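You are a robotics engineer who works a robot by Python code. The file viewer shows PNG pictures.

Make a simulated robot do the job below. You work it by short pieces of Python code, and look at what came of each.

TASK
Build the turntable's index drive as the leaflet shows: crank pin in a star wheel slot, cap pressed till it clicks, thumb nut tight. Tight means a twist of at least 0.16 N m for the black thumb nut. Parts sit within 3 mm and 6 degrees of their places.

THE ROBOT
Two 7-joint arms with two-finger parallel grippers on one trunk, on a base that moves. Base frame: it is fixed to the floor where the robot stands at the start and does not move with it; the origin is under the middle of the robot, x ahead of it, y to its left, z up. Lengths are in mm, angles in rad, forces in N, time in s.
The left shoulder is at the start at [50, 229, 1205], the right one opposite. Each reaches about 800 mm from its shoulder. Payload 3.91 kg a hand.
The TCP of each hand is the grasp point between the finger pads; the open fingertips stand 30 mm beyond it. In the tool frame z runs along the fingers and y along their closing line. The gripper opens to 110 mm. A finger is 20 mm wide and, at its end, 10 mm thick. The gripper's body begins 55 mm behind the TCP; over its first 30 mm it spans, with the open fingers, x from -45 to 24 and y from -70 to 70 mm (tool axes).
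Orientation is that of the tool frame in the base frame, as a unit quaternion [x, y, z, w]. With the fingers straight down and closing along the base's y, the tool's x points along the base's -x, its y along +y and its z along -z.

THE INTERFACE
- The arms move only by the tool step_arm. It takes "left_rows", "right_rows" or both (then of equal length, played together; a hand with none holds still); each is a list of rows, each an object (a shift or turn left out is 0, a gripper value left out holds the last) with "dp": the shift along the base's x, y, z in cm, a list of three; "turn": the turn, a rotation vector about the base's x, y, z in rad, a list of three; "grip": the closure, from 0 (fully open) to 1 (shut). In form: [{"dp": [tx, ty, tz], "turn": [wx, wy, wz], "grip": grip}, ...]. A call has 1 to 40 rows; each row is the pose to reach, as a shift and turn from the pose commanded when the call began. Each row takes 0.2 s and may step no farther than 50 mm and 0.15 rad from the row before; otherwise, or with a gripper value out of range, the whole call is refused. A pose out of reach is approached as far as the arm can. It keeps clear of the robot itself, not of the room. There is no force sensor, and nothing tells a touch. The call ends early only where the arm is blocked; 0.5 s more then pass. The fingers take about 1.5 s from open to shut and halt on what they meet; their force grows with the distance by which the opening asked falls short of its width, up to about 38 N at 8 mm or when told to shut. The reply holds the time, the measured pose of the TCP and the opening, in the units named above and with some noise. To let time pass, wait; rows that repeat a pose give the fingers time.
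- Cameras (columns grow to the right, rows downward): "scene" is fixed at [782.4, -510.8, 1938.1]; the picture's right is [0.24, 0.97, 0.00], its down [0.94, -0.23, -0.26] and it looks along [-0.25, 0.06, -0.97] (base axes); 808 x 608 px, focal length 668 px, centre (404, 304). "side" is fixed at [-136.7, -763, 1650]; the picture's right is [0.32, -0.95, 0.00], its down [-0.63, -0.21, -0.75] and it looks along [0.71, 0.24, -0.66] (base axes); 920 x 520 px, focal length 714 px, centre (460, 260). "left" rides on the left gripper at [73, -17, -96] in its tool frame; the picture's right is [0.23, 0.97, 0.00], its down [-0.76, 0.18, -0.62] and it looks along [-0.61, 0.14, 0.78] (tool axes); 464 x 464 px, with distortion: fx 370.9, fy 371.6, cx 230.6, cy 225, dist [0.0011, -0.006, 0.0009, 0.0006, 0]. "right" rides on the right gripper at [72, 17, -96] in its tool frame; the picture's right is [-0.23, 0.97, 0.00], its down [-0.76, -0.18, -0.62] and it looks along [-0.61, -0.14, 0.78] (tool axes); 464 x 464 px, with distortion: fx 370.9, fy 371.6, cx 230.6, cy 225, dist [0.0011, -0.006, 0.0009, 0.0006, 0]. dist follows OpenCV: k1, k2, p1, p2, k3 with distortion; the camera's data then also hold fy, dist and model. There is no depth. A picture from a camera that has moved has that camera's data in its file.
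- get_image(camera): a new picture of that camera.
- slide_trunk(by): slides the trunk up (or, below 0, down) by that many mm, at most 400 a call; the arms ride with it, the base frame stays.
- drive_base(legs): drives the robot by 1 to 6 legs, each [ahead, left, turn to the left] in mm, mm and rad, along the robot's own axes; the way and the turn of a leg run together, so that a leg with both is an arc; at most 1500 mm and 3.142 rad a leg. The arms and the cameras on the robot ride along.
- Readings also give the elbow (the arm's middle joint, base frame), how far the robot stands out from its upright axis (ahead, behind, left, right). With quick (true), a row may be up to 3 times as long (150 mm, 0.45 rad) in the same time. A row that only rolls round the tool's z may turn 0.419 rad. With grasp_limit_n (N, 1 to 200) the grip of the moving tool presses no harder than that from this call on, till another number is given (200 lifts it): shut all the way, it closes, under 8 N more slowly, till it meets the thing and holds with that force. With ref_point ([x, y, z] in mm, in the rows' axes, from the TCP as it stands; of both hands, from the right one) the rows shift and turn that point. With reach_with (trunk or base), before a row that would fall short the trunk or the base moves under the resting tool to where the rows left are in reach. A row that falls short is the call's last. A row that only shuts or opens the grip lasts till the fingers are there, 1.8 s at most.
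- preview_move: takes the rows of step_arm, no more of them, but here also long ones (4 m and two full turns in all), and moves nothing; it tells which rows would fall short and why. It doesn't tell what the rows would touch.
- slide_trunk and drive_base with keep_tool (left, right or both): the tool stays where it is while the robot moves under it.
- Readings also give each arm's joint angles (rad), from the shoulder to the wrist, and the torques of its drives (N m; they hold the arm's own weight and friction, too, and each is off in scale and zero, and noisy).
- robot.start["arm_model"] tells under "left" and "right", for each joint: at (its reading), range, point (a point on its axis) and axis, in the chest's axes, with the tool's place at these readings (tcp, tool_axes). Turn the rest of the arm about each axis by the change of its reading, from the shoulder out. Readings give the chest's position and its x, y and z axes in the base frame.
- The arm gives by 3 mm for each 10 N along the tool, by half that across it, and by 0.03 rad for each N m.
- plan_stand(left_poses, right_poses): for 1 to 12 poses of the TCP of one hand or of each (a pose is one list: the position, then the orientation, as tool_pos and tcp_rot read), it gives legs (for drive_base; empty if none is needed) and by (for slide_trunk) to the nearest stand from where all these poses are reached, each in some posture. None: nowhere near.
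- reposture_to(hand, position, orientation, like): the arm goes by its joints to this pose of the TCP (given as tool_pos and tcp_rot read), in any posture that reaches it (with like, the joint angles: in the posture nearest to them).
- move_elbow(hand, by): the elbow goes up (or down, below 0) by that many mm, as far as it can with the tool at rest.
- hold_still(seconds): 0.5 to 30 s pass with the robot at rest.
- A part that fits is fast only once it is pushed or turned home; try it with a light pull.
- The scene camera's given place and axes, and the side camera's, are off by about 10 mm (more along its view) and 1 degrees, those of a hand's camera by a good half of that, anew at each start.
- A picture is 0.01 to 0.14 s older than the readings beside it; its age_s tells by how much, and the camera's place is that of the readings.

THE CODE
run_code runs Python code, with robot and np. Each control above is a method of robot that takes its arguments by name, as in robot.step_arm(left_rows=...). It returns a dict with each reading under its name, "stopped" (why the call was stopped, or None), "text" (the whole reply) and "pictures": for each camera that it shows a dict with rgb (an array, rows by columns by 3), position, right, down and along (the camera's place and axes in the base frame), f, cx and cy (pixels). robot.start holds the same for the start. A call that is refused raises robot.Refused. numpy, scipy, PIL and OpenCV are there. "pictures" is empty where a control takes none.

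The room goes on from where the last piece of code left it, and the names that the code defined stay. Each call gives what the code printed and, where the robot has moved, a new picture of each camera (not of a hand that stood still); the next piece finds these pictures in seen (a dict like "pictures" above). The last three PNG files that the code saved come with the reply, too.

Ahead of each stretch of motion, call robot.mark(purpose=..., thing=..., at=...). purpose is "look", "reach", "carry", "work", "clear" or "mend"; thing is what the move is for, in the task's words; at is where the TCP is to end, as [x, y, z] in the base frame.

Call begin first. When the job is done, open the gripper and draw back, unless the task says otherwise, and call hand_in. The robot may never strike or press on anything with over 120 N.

Request:
begin()

```text
The code runs in /workdir/runs/start0.
time: 0.0
left_tool_pos: [352.4, -22.6, 1156.8]
left_tcp_rot: [-0.001, 1.0, 0.0, 0.0]
left_opening: 110.0
left_joint angles: [1.918, 0.213, -1.473, 1.766, -1.203, 1.667, -1.553]
left_joint torques: [11.66, 1.84, 6.62, -2.39, 0.0, -0.04, -0.05]
left_elbow: [337.6, 274.9, 1310.3]
right_tool_pos: [247.5, -334.7, 1232.7]
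right_tcp_rot: [0.0, 1.0, 0.001, 0.0]
right_opening: 109.8
right_joint angles: [0.407, 2.044, 0.222, 2.199, -0.813, 1.785, -2.475]
right_joint torques: [3.94, 6.89, 4.46, -4.37, 0.07, 0.01, 0.03]
right_elbow: [9.1, -503.6, 1346.5]
trunk travel left (down, up): [-425.0, 78.0]
robot x, y, heading: [-1.4, -1.5, 0.004]
stands out: [409.0, 295.0, 325.0, 577.0]
chest position: [-0.9, -0.6, 1204.3]
chest axes: [[1.0, 0.0, 0.0], [0.0, 1.0, 0.0], [0.0, 0.0, 1.0]]
at 0 s; pictures: scene, right, left, side
```

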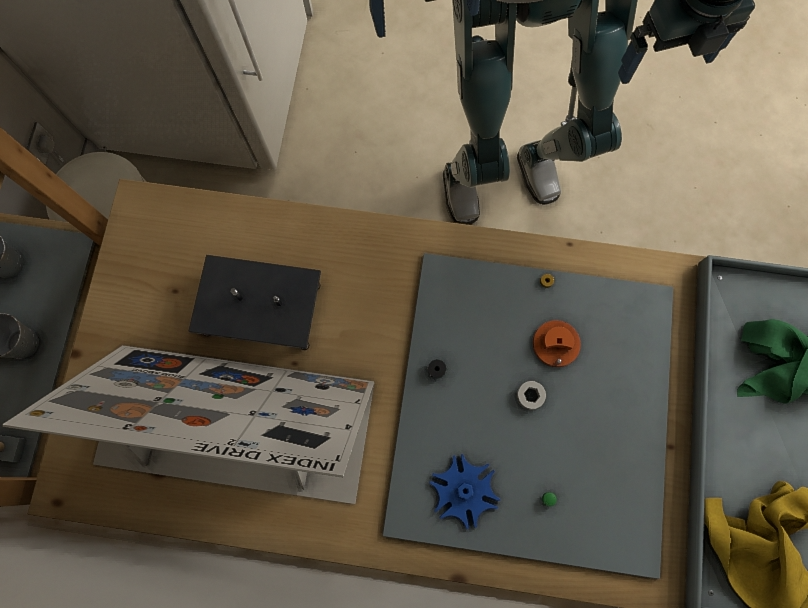

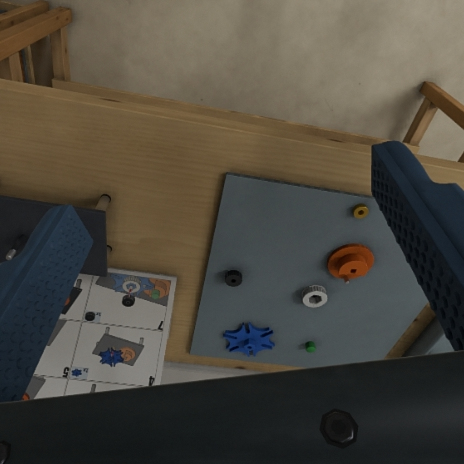

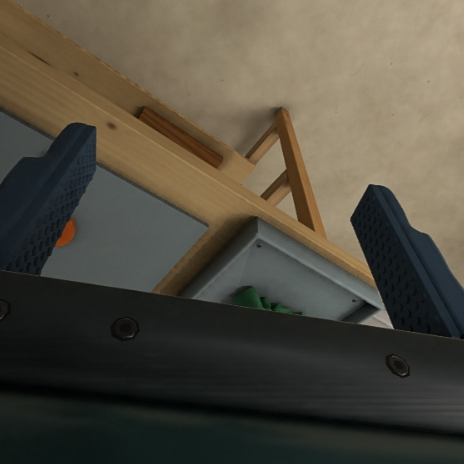

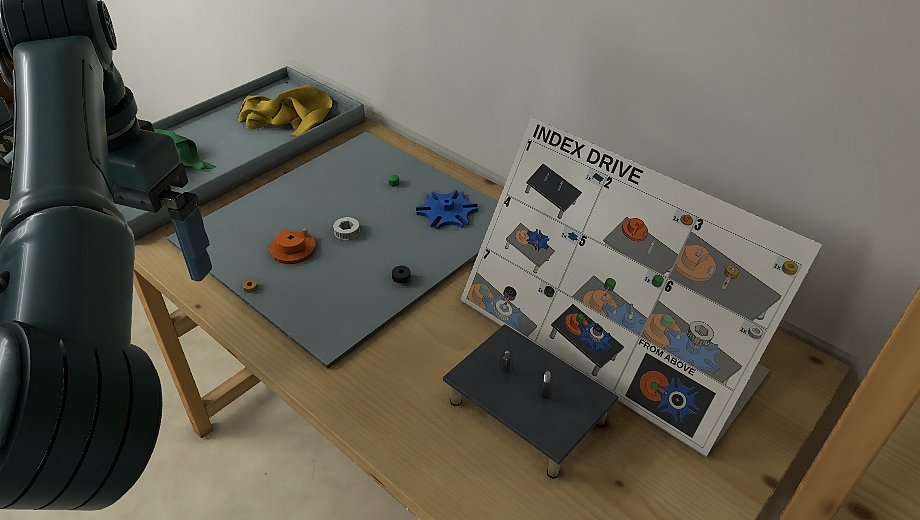

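```python
from PIL import Image
import cv2, json
print(robot.start.keys())
P=robot.start['pictures']
for k,v in P.items():
    print(k,{a:b for a,b in v.items() if a!='rgb'})
def crop(img,box,s,name):
    im=Image.fromarray(img).crop(box); im=im.resize((int(im.width*s),int(im.height*s)),Image.LANCZOS); im.save(name)
crop(P['side']['rgb'],(450,105,830,465),4,'a.png')
crop(P['scene']['rgb'],(0,330,390,490),4,'b.png')
Image.open('b.png').rotate(180).save('b.png')
crop(P['scene']['rgb'],(400,255,620,545),5,'c.png')
print(robot.start['arm_model'])
```

```text
dict_keys(['stopped', 'text', 'time', 'left_tool_pos', 'left_tcp_rot', 'left_opening', 'left_joint angles', 'left_joint torques', 'left_elbow', 'right_tool_pos', 'right_tcp_rot', 'right_opening', 'right_joint angles', 'right_joint torques', 'right_elbow', 'trunk travel left (down, up)', 'robot x, y, heading', 'stands out', 'chest position', 'chest axes', 'pictures', 'arm_model'])
scene {'position': array([ 782.4, -510.8, 1938.1]), 'right': array([0.2405, 0.9707, 0.    ]), 'down': array([ 0.9377, -0.2323, -0.2585]), 'along': array([-0.2509,  0.0622, -0.966 ]), 'f': 667.5, 'cx': 404.0, 'cy': 304.0, 'age_s': 0.055}
right {'position': array([ 174.4, -317.4, 1328.8]), 'right': array([ 2.261e-01,  9.741e-01, -9.000e-04]), 'down': array([ 0.7629, -0.1765,  0.6219]), 'along': array([ 0.6057, -0.1413, -0.783 ]), 'f': 370.9, 'cx': 230.6, 'cy': 225.0, 'fy': 371.6, 'dist': array([ 0.0011, -0.006 ,  0.0009,  0.0006,  0.    ]), 'model': 'radial', 'age_s': 0.035}
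left {'position': array([ 278.7,  -39.5, 1251.9]), 'right': array([-2.282e-01,  9.736e-01, -9.000e-04]), 'down': array([0.762 , 0.1792, 0.6222]), 'along': array([ 0.606 ,  0.1413, -0.7829]), 'f': 370.9, 'cx': 230.6, 'cy': 225.0, 'fy': 371.6, 'dist': array([ 0.0011, -0.006 ,  0.0009,  0.0006,  0.    ]), 'model': 'radial', 'age_s': 0.046}
side {'position': array([-136.7, -763. , 1650. ]), 'right': array([ 0.3159, -0.9488,  0.    ]), 'down': array([-0.6297, -0.2097, -0.748 ]), 'along': array([ 0.7097,  0.2363, -0.6637]), 'f': 714.3, 'cx': 460.0, 'cy': 260.0, 'age_s': 0.063}
{'left': {'at': [1.91742, 0.21293, -1.47323, 1.7668, -1.20323, 1.66627, -1.55282], 'range': [[-1.15192, 2.96706], [-0.40143, 2.56563], [-2.56563, 2.56563], [0.03491, 2.51327], [-2.86234, 2.86234], [-2.00713, 2.00713], [-3.00197, 3.00197]], 'point': [[50.0, 164.6, 0.0], [50.0, 229.0, 0.0], [135.5, 248.7, 30.9], [338.3, 275.1, 106.2], [355.3, 179.9, 122.5], [351.7, -23.2, 142.0], [351.7, -23.2, 87.0]], 'axis': [[0.0, -1.0, 0.0], [-0.3398, 0.0, 0.9405], [-0.9193, -0.2114, -0.3321], [0.3575, -0.0952, -0.929], [0.0174, 0.9953, -0.0953], [0.9998, -0.0175, -0.0002], [0.0002, 0.0, 1.0]], 'slides': [False, False, False, False, False, False, False], 'tcp': [351.7, -23.2, -48.0], 'tool_axes': [[-1.0, -0.0006, 0.0002], [-0.0006, 1.0, 0.0], [-0.0002, 0.0, -1.0]]}, 'right': {'at': [0.40736, 2.04361, 0.22201, 2.19911, -0.8135, 1.78582, -2.47488], 'range': [[-1.15192, 2.96706], [-0.40143, 2.56563], [-2.56563, 2.56563], [0.03491, 2.51327], [-2.86234, 2.86234], [-2.00713, 2.00713], [-3.00197, 3.00197]], 'point': [[50.0, -164.6, 0.0], [50.0, -229.0, 0.0], [33.2, -311.8, 38.9], [10.4, -503.0, 140.9], [90.8, -458.2, 174.8], [247.5, -334.9, 218.1], [247.4, -334.9, 163.1]], 'axis': [[0.0, -1.0, 0.0], [-0.9182, 0.0, -0.3962], [-0.1804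, -0.8903, 0.4181], [-0.5462, 0.4441, 0.7102], [0.7678, 0.6044, 0.2125], [-0.6186, 0.7857, 0.0001], [-0.0007, -0.0004, -1.0]], 'slides': [False, False, False, False, False, False, False], 'tcp': [247.3, -335.0, 28.1], 'tool_axes': [[-1.0, -0.0002, 0.0007], [-0.0002, 1.0, -0.0004], [-0.0007, -0.0004, -1.0]]}}
at 0 s; pictures: a.png, b.png, c.png
```

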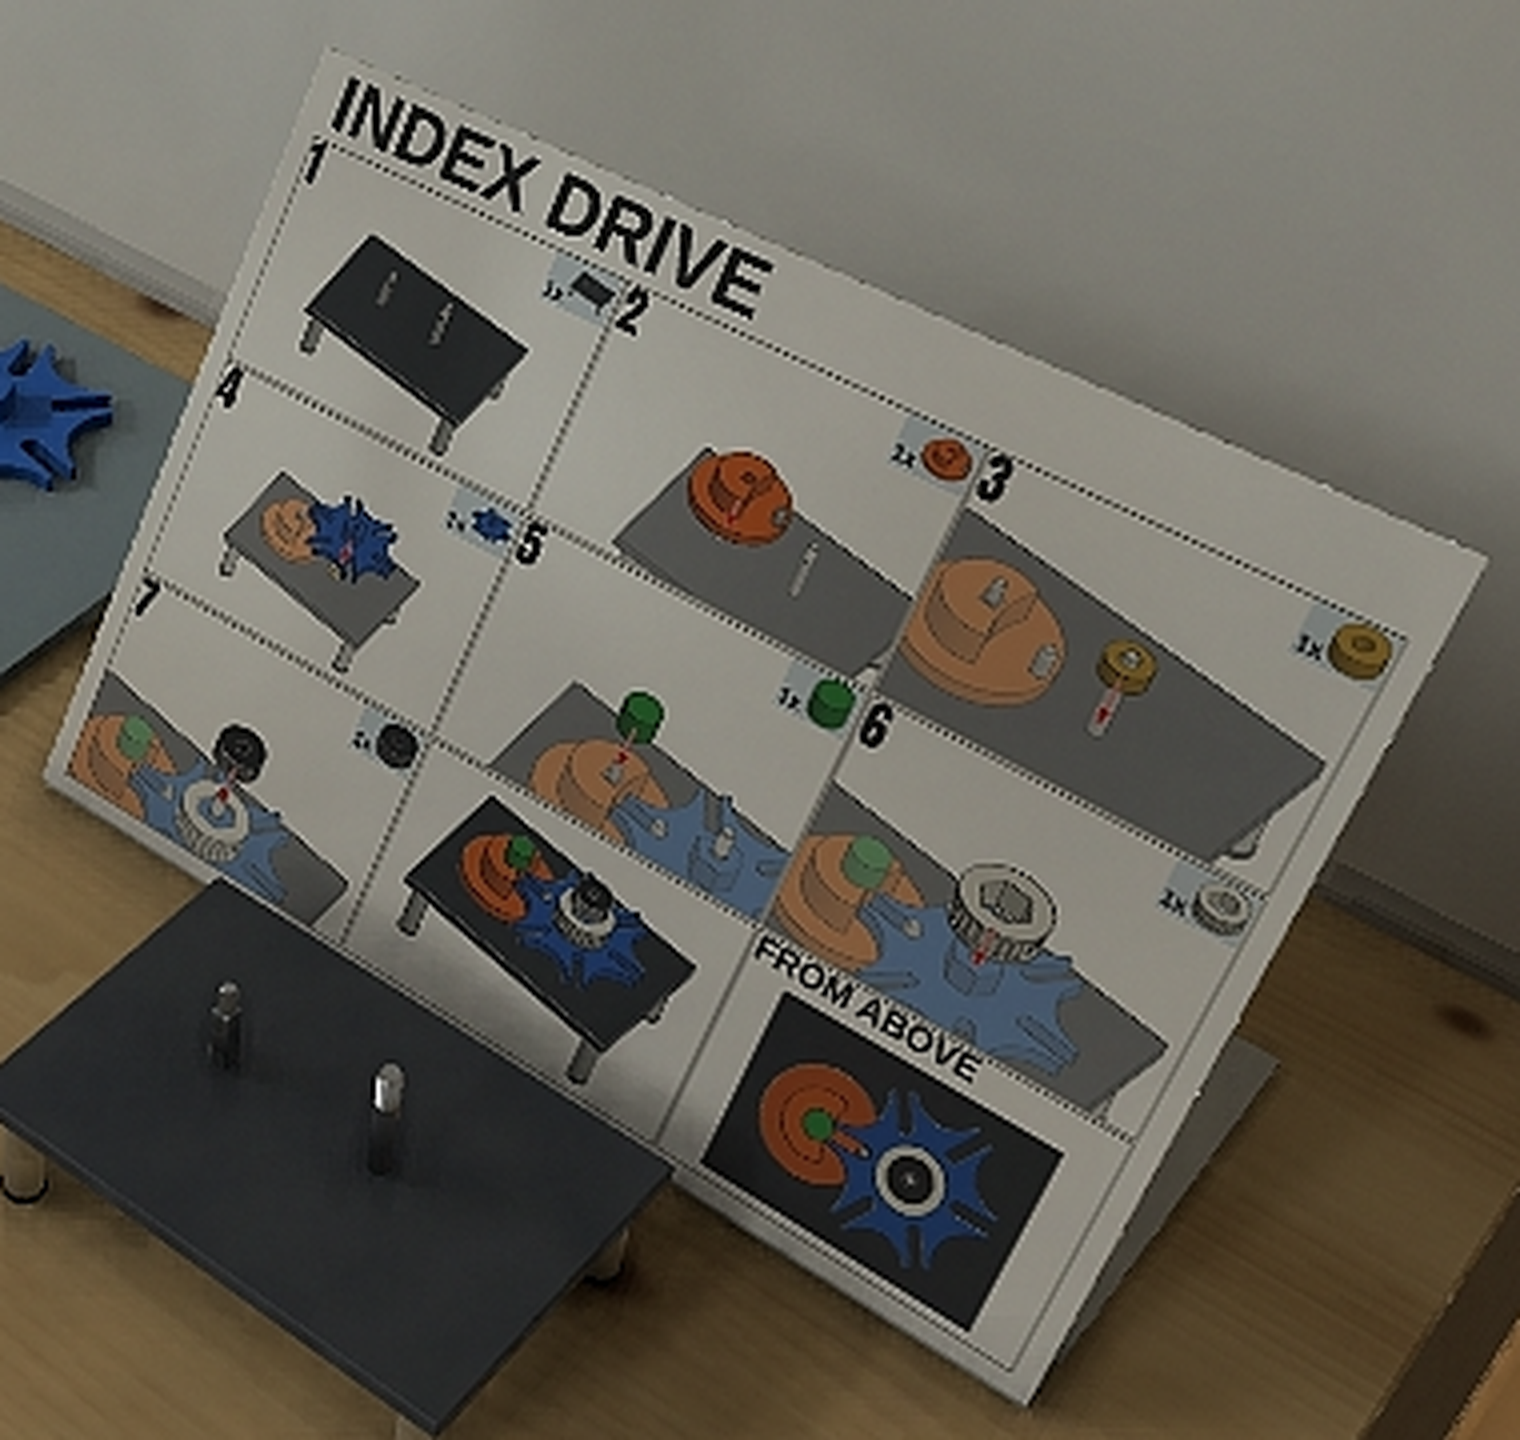

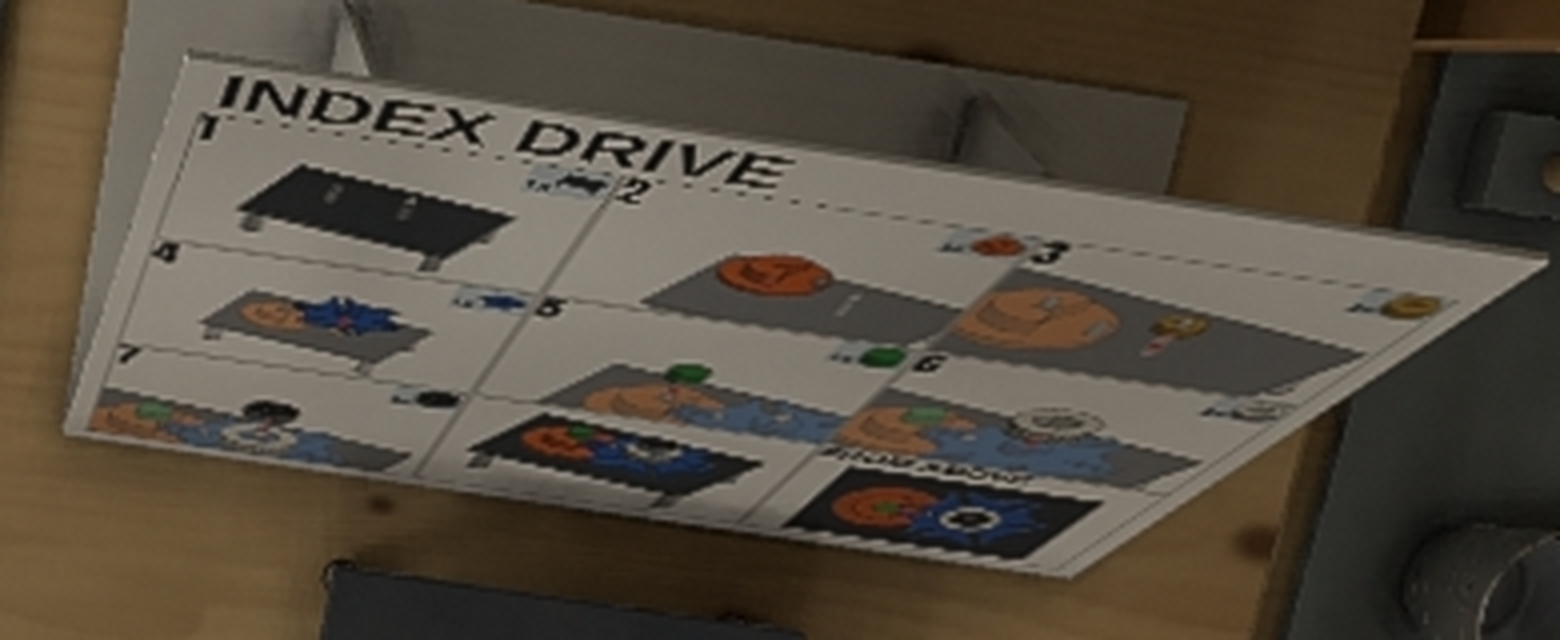

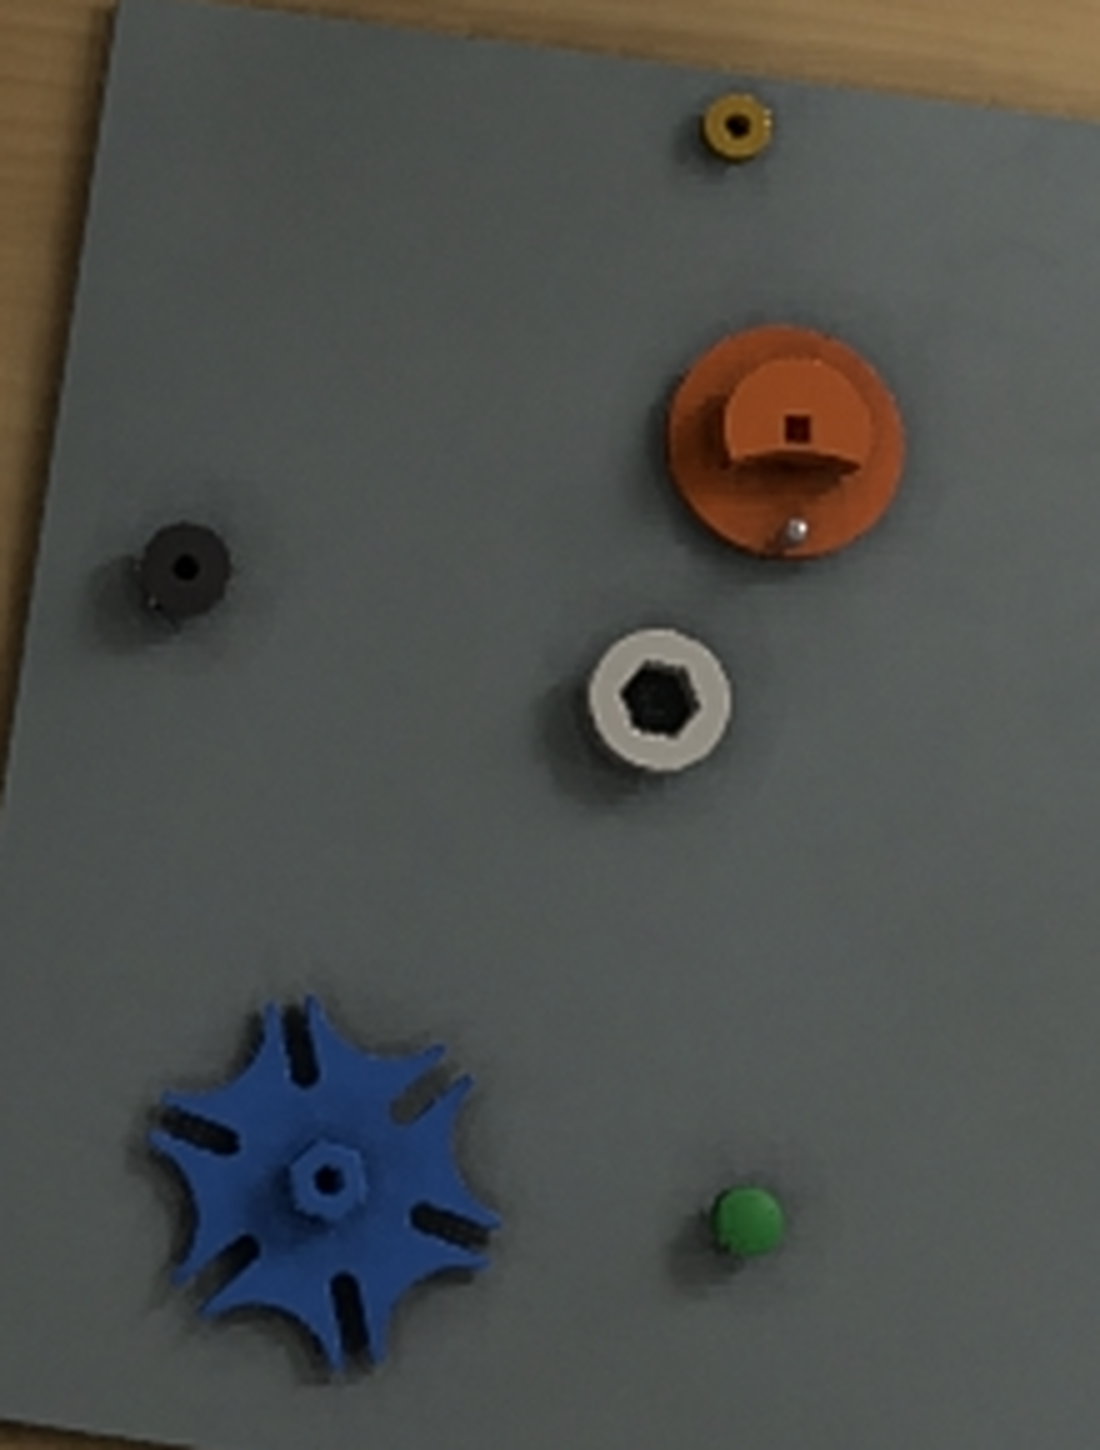

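```python
def avg(cam,n=8):
    acc=0
    for i in range(n):
        r=robot.get_image(camera=cam); p=r['pictures'][cam]; acc=acc+p['rgb'].astype(float)
    p=dict(p); p['rgb']=(acc/n).round().astype(np.uint8); p['f32']=(acc/n).astype(np.float32); return p
S0={c:avg(c,10) for c in ['scene','side','right','left']}
src=np.float32([[533,117],[822,244.5],[707,456],[461,300]])
W,H=1700,1250
M=cv2.getPerspectiveTransform(src,np.float32([[0,0],[W,0],[W,H],[0,H]]))
im=cv2.warpPerspective(S0['side']['rgb'],M,(W,H),flags=cv2.INTER_CUBIC)
Image.fromarray(np.clip(im*1.6,0,255).astype(np.uint8)).save('a.png')
def crop(img,box,s,name,g=1.0,gam=1.0):
    a=np.clip(255*((img.astype(float)*g/255)**gam),0,255).astype(np.uint8)
    im=Image.fromarray(a).crop(box); im=im.resize((int(im.width*s),int(im.height*s)),Image.BICUBIC); im.save(name)
crop(S0['side']['rgb'],(430,320,630,485),7,'b.png',1.5,0.8)
crop(S0['side']['rgb'],(230,160,490,310),6,'c.png',1.5,0.8)
print(robot.get_image(camera='side')['time'])
```

```text
Traceback (most recent call last):
  File "code2", line 18, in <module>
    print(robot.get_image(camera='side')['time'])
          ~~~~~~~~~~~~~~~~~~~~~~~~~~~~~~^^^^^^^^
KeyError: 'time'
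at 0 s; pictures: a.png, b.png, c.png
```

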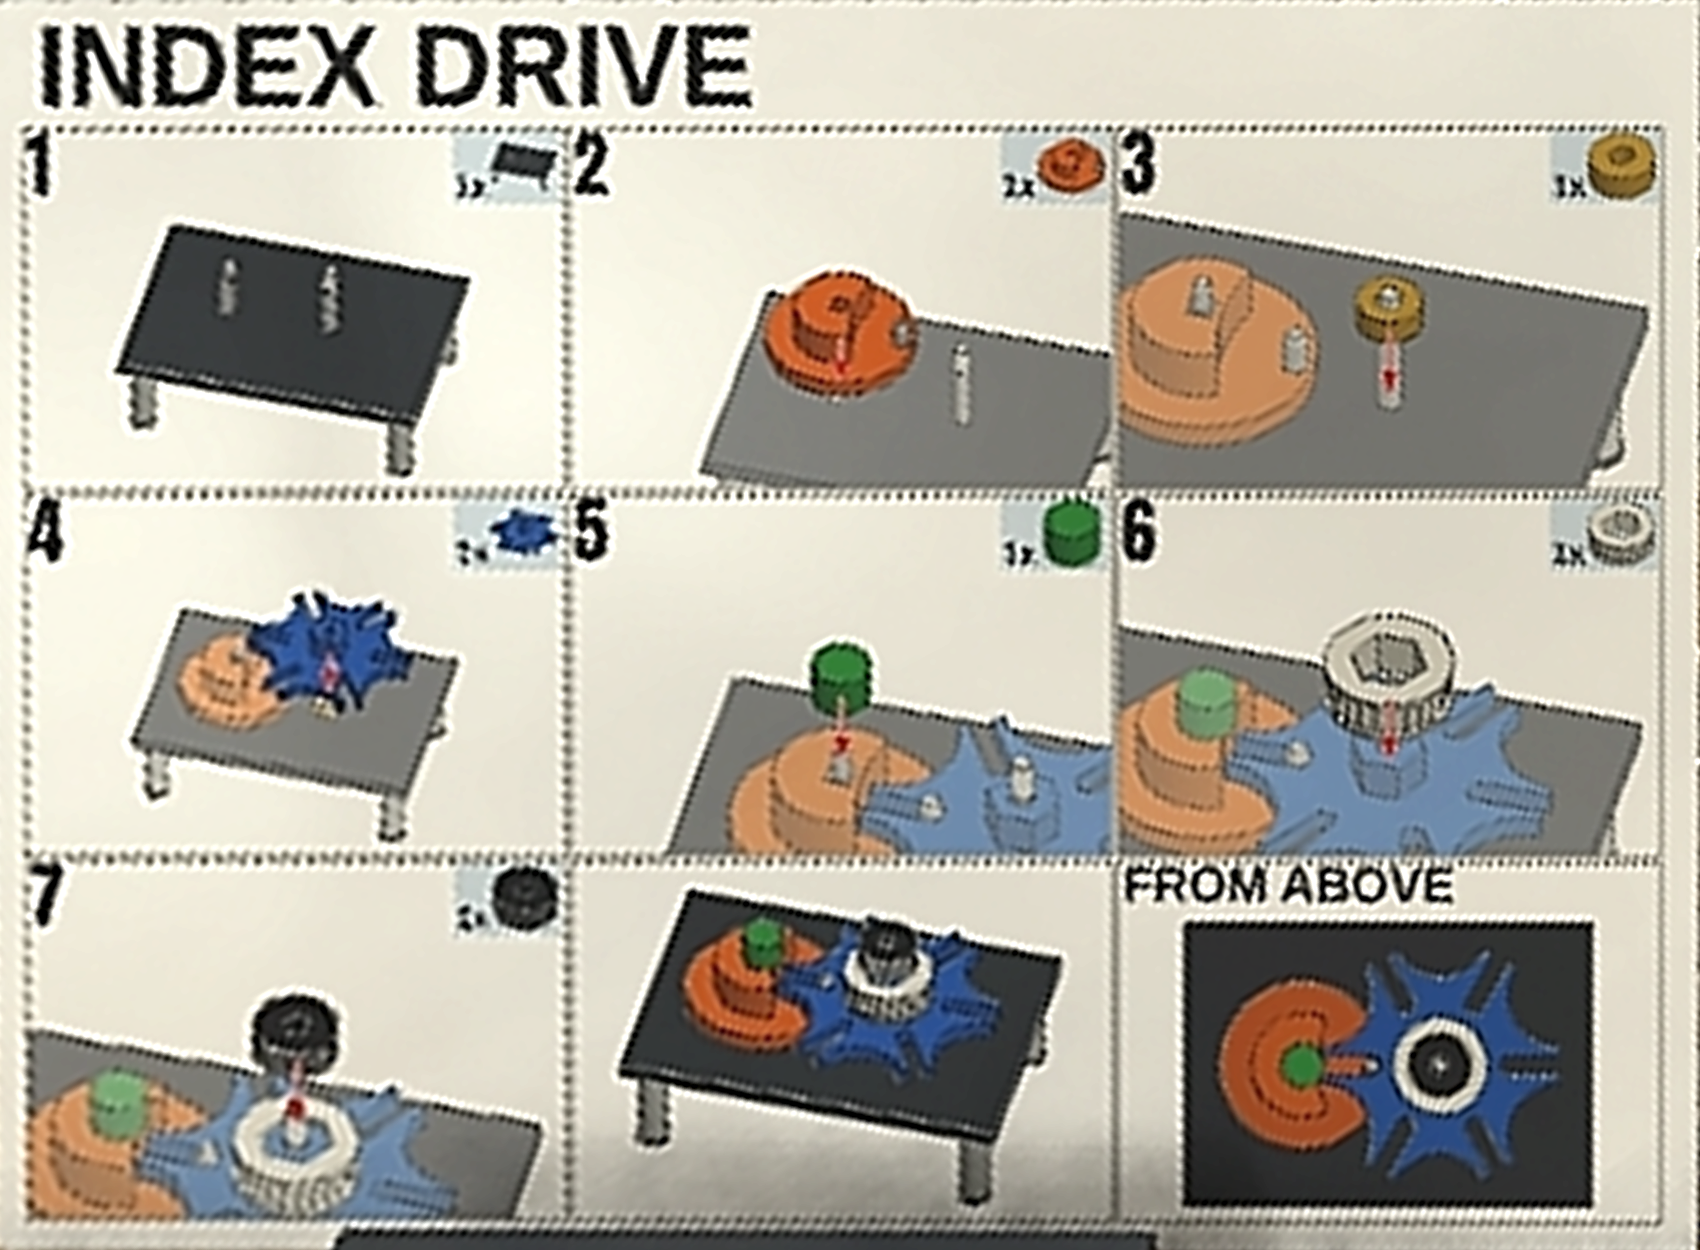

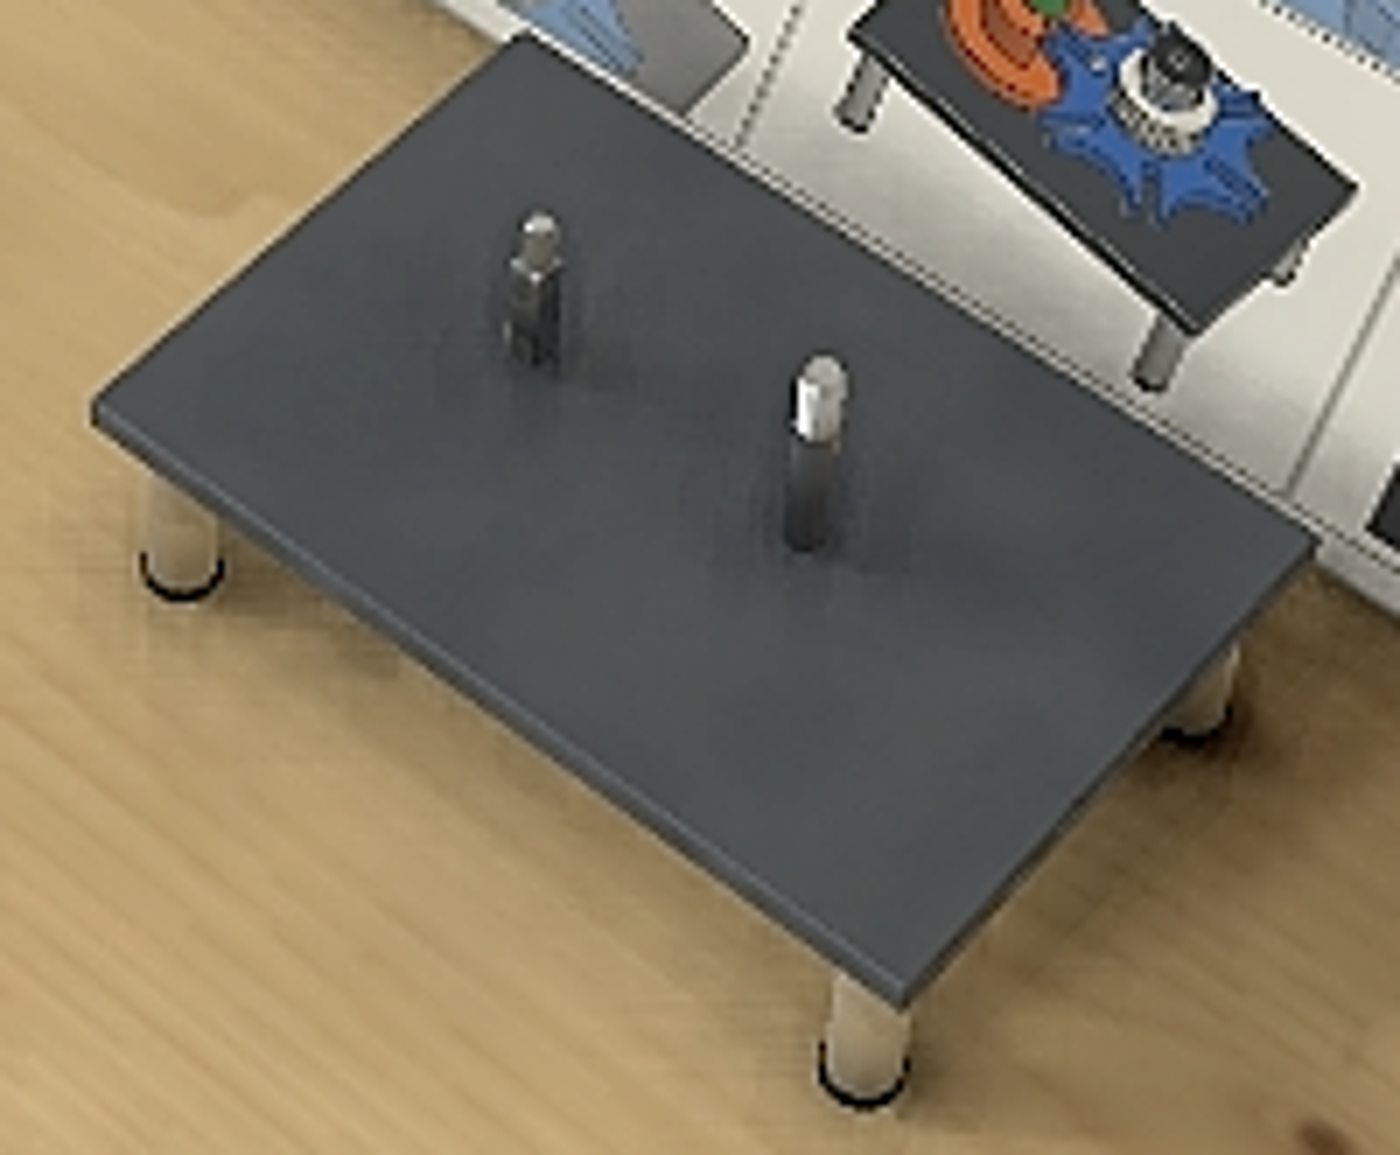

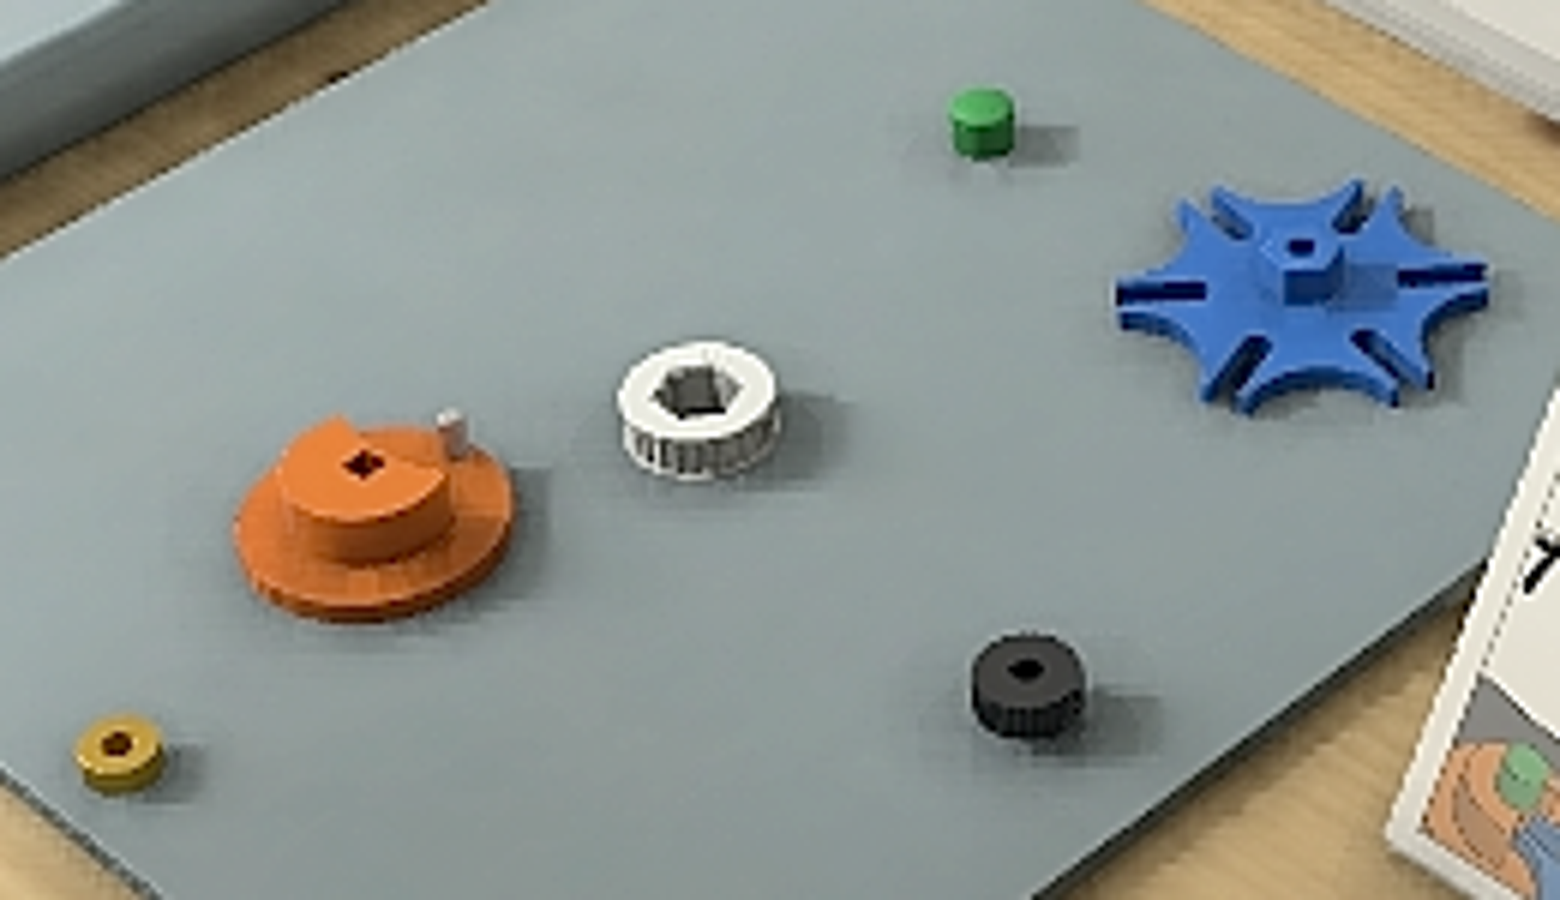

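```python
from PIL import ImageDraw
def zoom(p,box,s,name=None,g=1.5,gam=0.8,grid=10,pts=None,lines=None):
    img=p['f32'] if 'f32' in p else p['rgb']
    a=np.clip(255*((img.astype(float)*g/255)**gam),0,255).astype(np.uint8)
    box=[int(b) for b in box]
    im=Image.fromarray(a).crop(box); im=im.resize((int(im.width*s),int(im.height*s)),Image.BICUBIC)
    d=ImageDraw.Draw(im)
    T=lambda u,v:((u-box[0]+0.5)*s,(v-box[1]+0.5)*s)
    if grid:
        for u in range((box[0]//grid+1)*grid,box[2],grid):
            x=T(u,0)[0]; d.line([(x,0),(x,8)],fill=(255,255,0)); d.text((x+2,8),str(u),fill=(255,255,0))
        for v in range((box[1]//grid+1)*grid,box[3],grid):
            y=T(0,v)[1]; d.line([(0,y),(8,y)],fill=(255,255,0)); d.text((10,y-5),str(v),fill=(255,255,0))
    if pts is not None:
        for q in pts:
            x,y=T(*q[:2]); d.line([(x-4,y),(x+4,y)],fill=(255,0,255)); d.line([(x,y-4),(x,y+4)],fill=(255,0,255))
    if lines is not None:
        for L in lines:
            d.line([T(*q[:2]) for q in L],fill=(0,255,0))
    if name: im.save(name)
    return im
zoom(S0['scene'],(180,245,335,360),10,'a.png')
zoom(S0['right'],(180,160,420,380),6,'b.png')
zoom(S0['right'],(0,180,190,400),6,'c.png')
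```

```text
at 0 s; pictures: a.png, b.png, c.png
```

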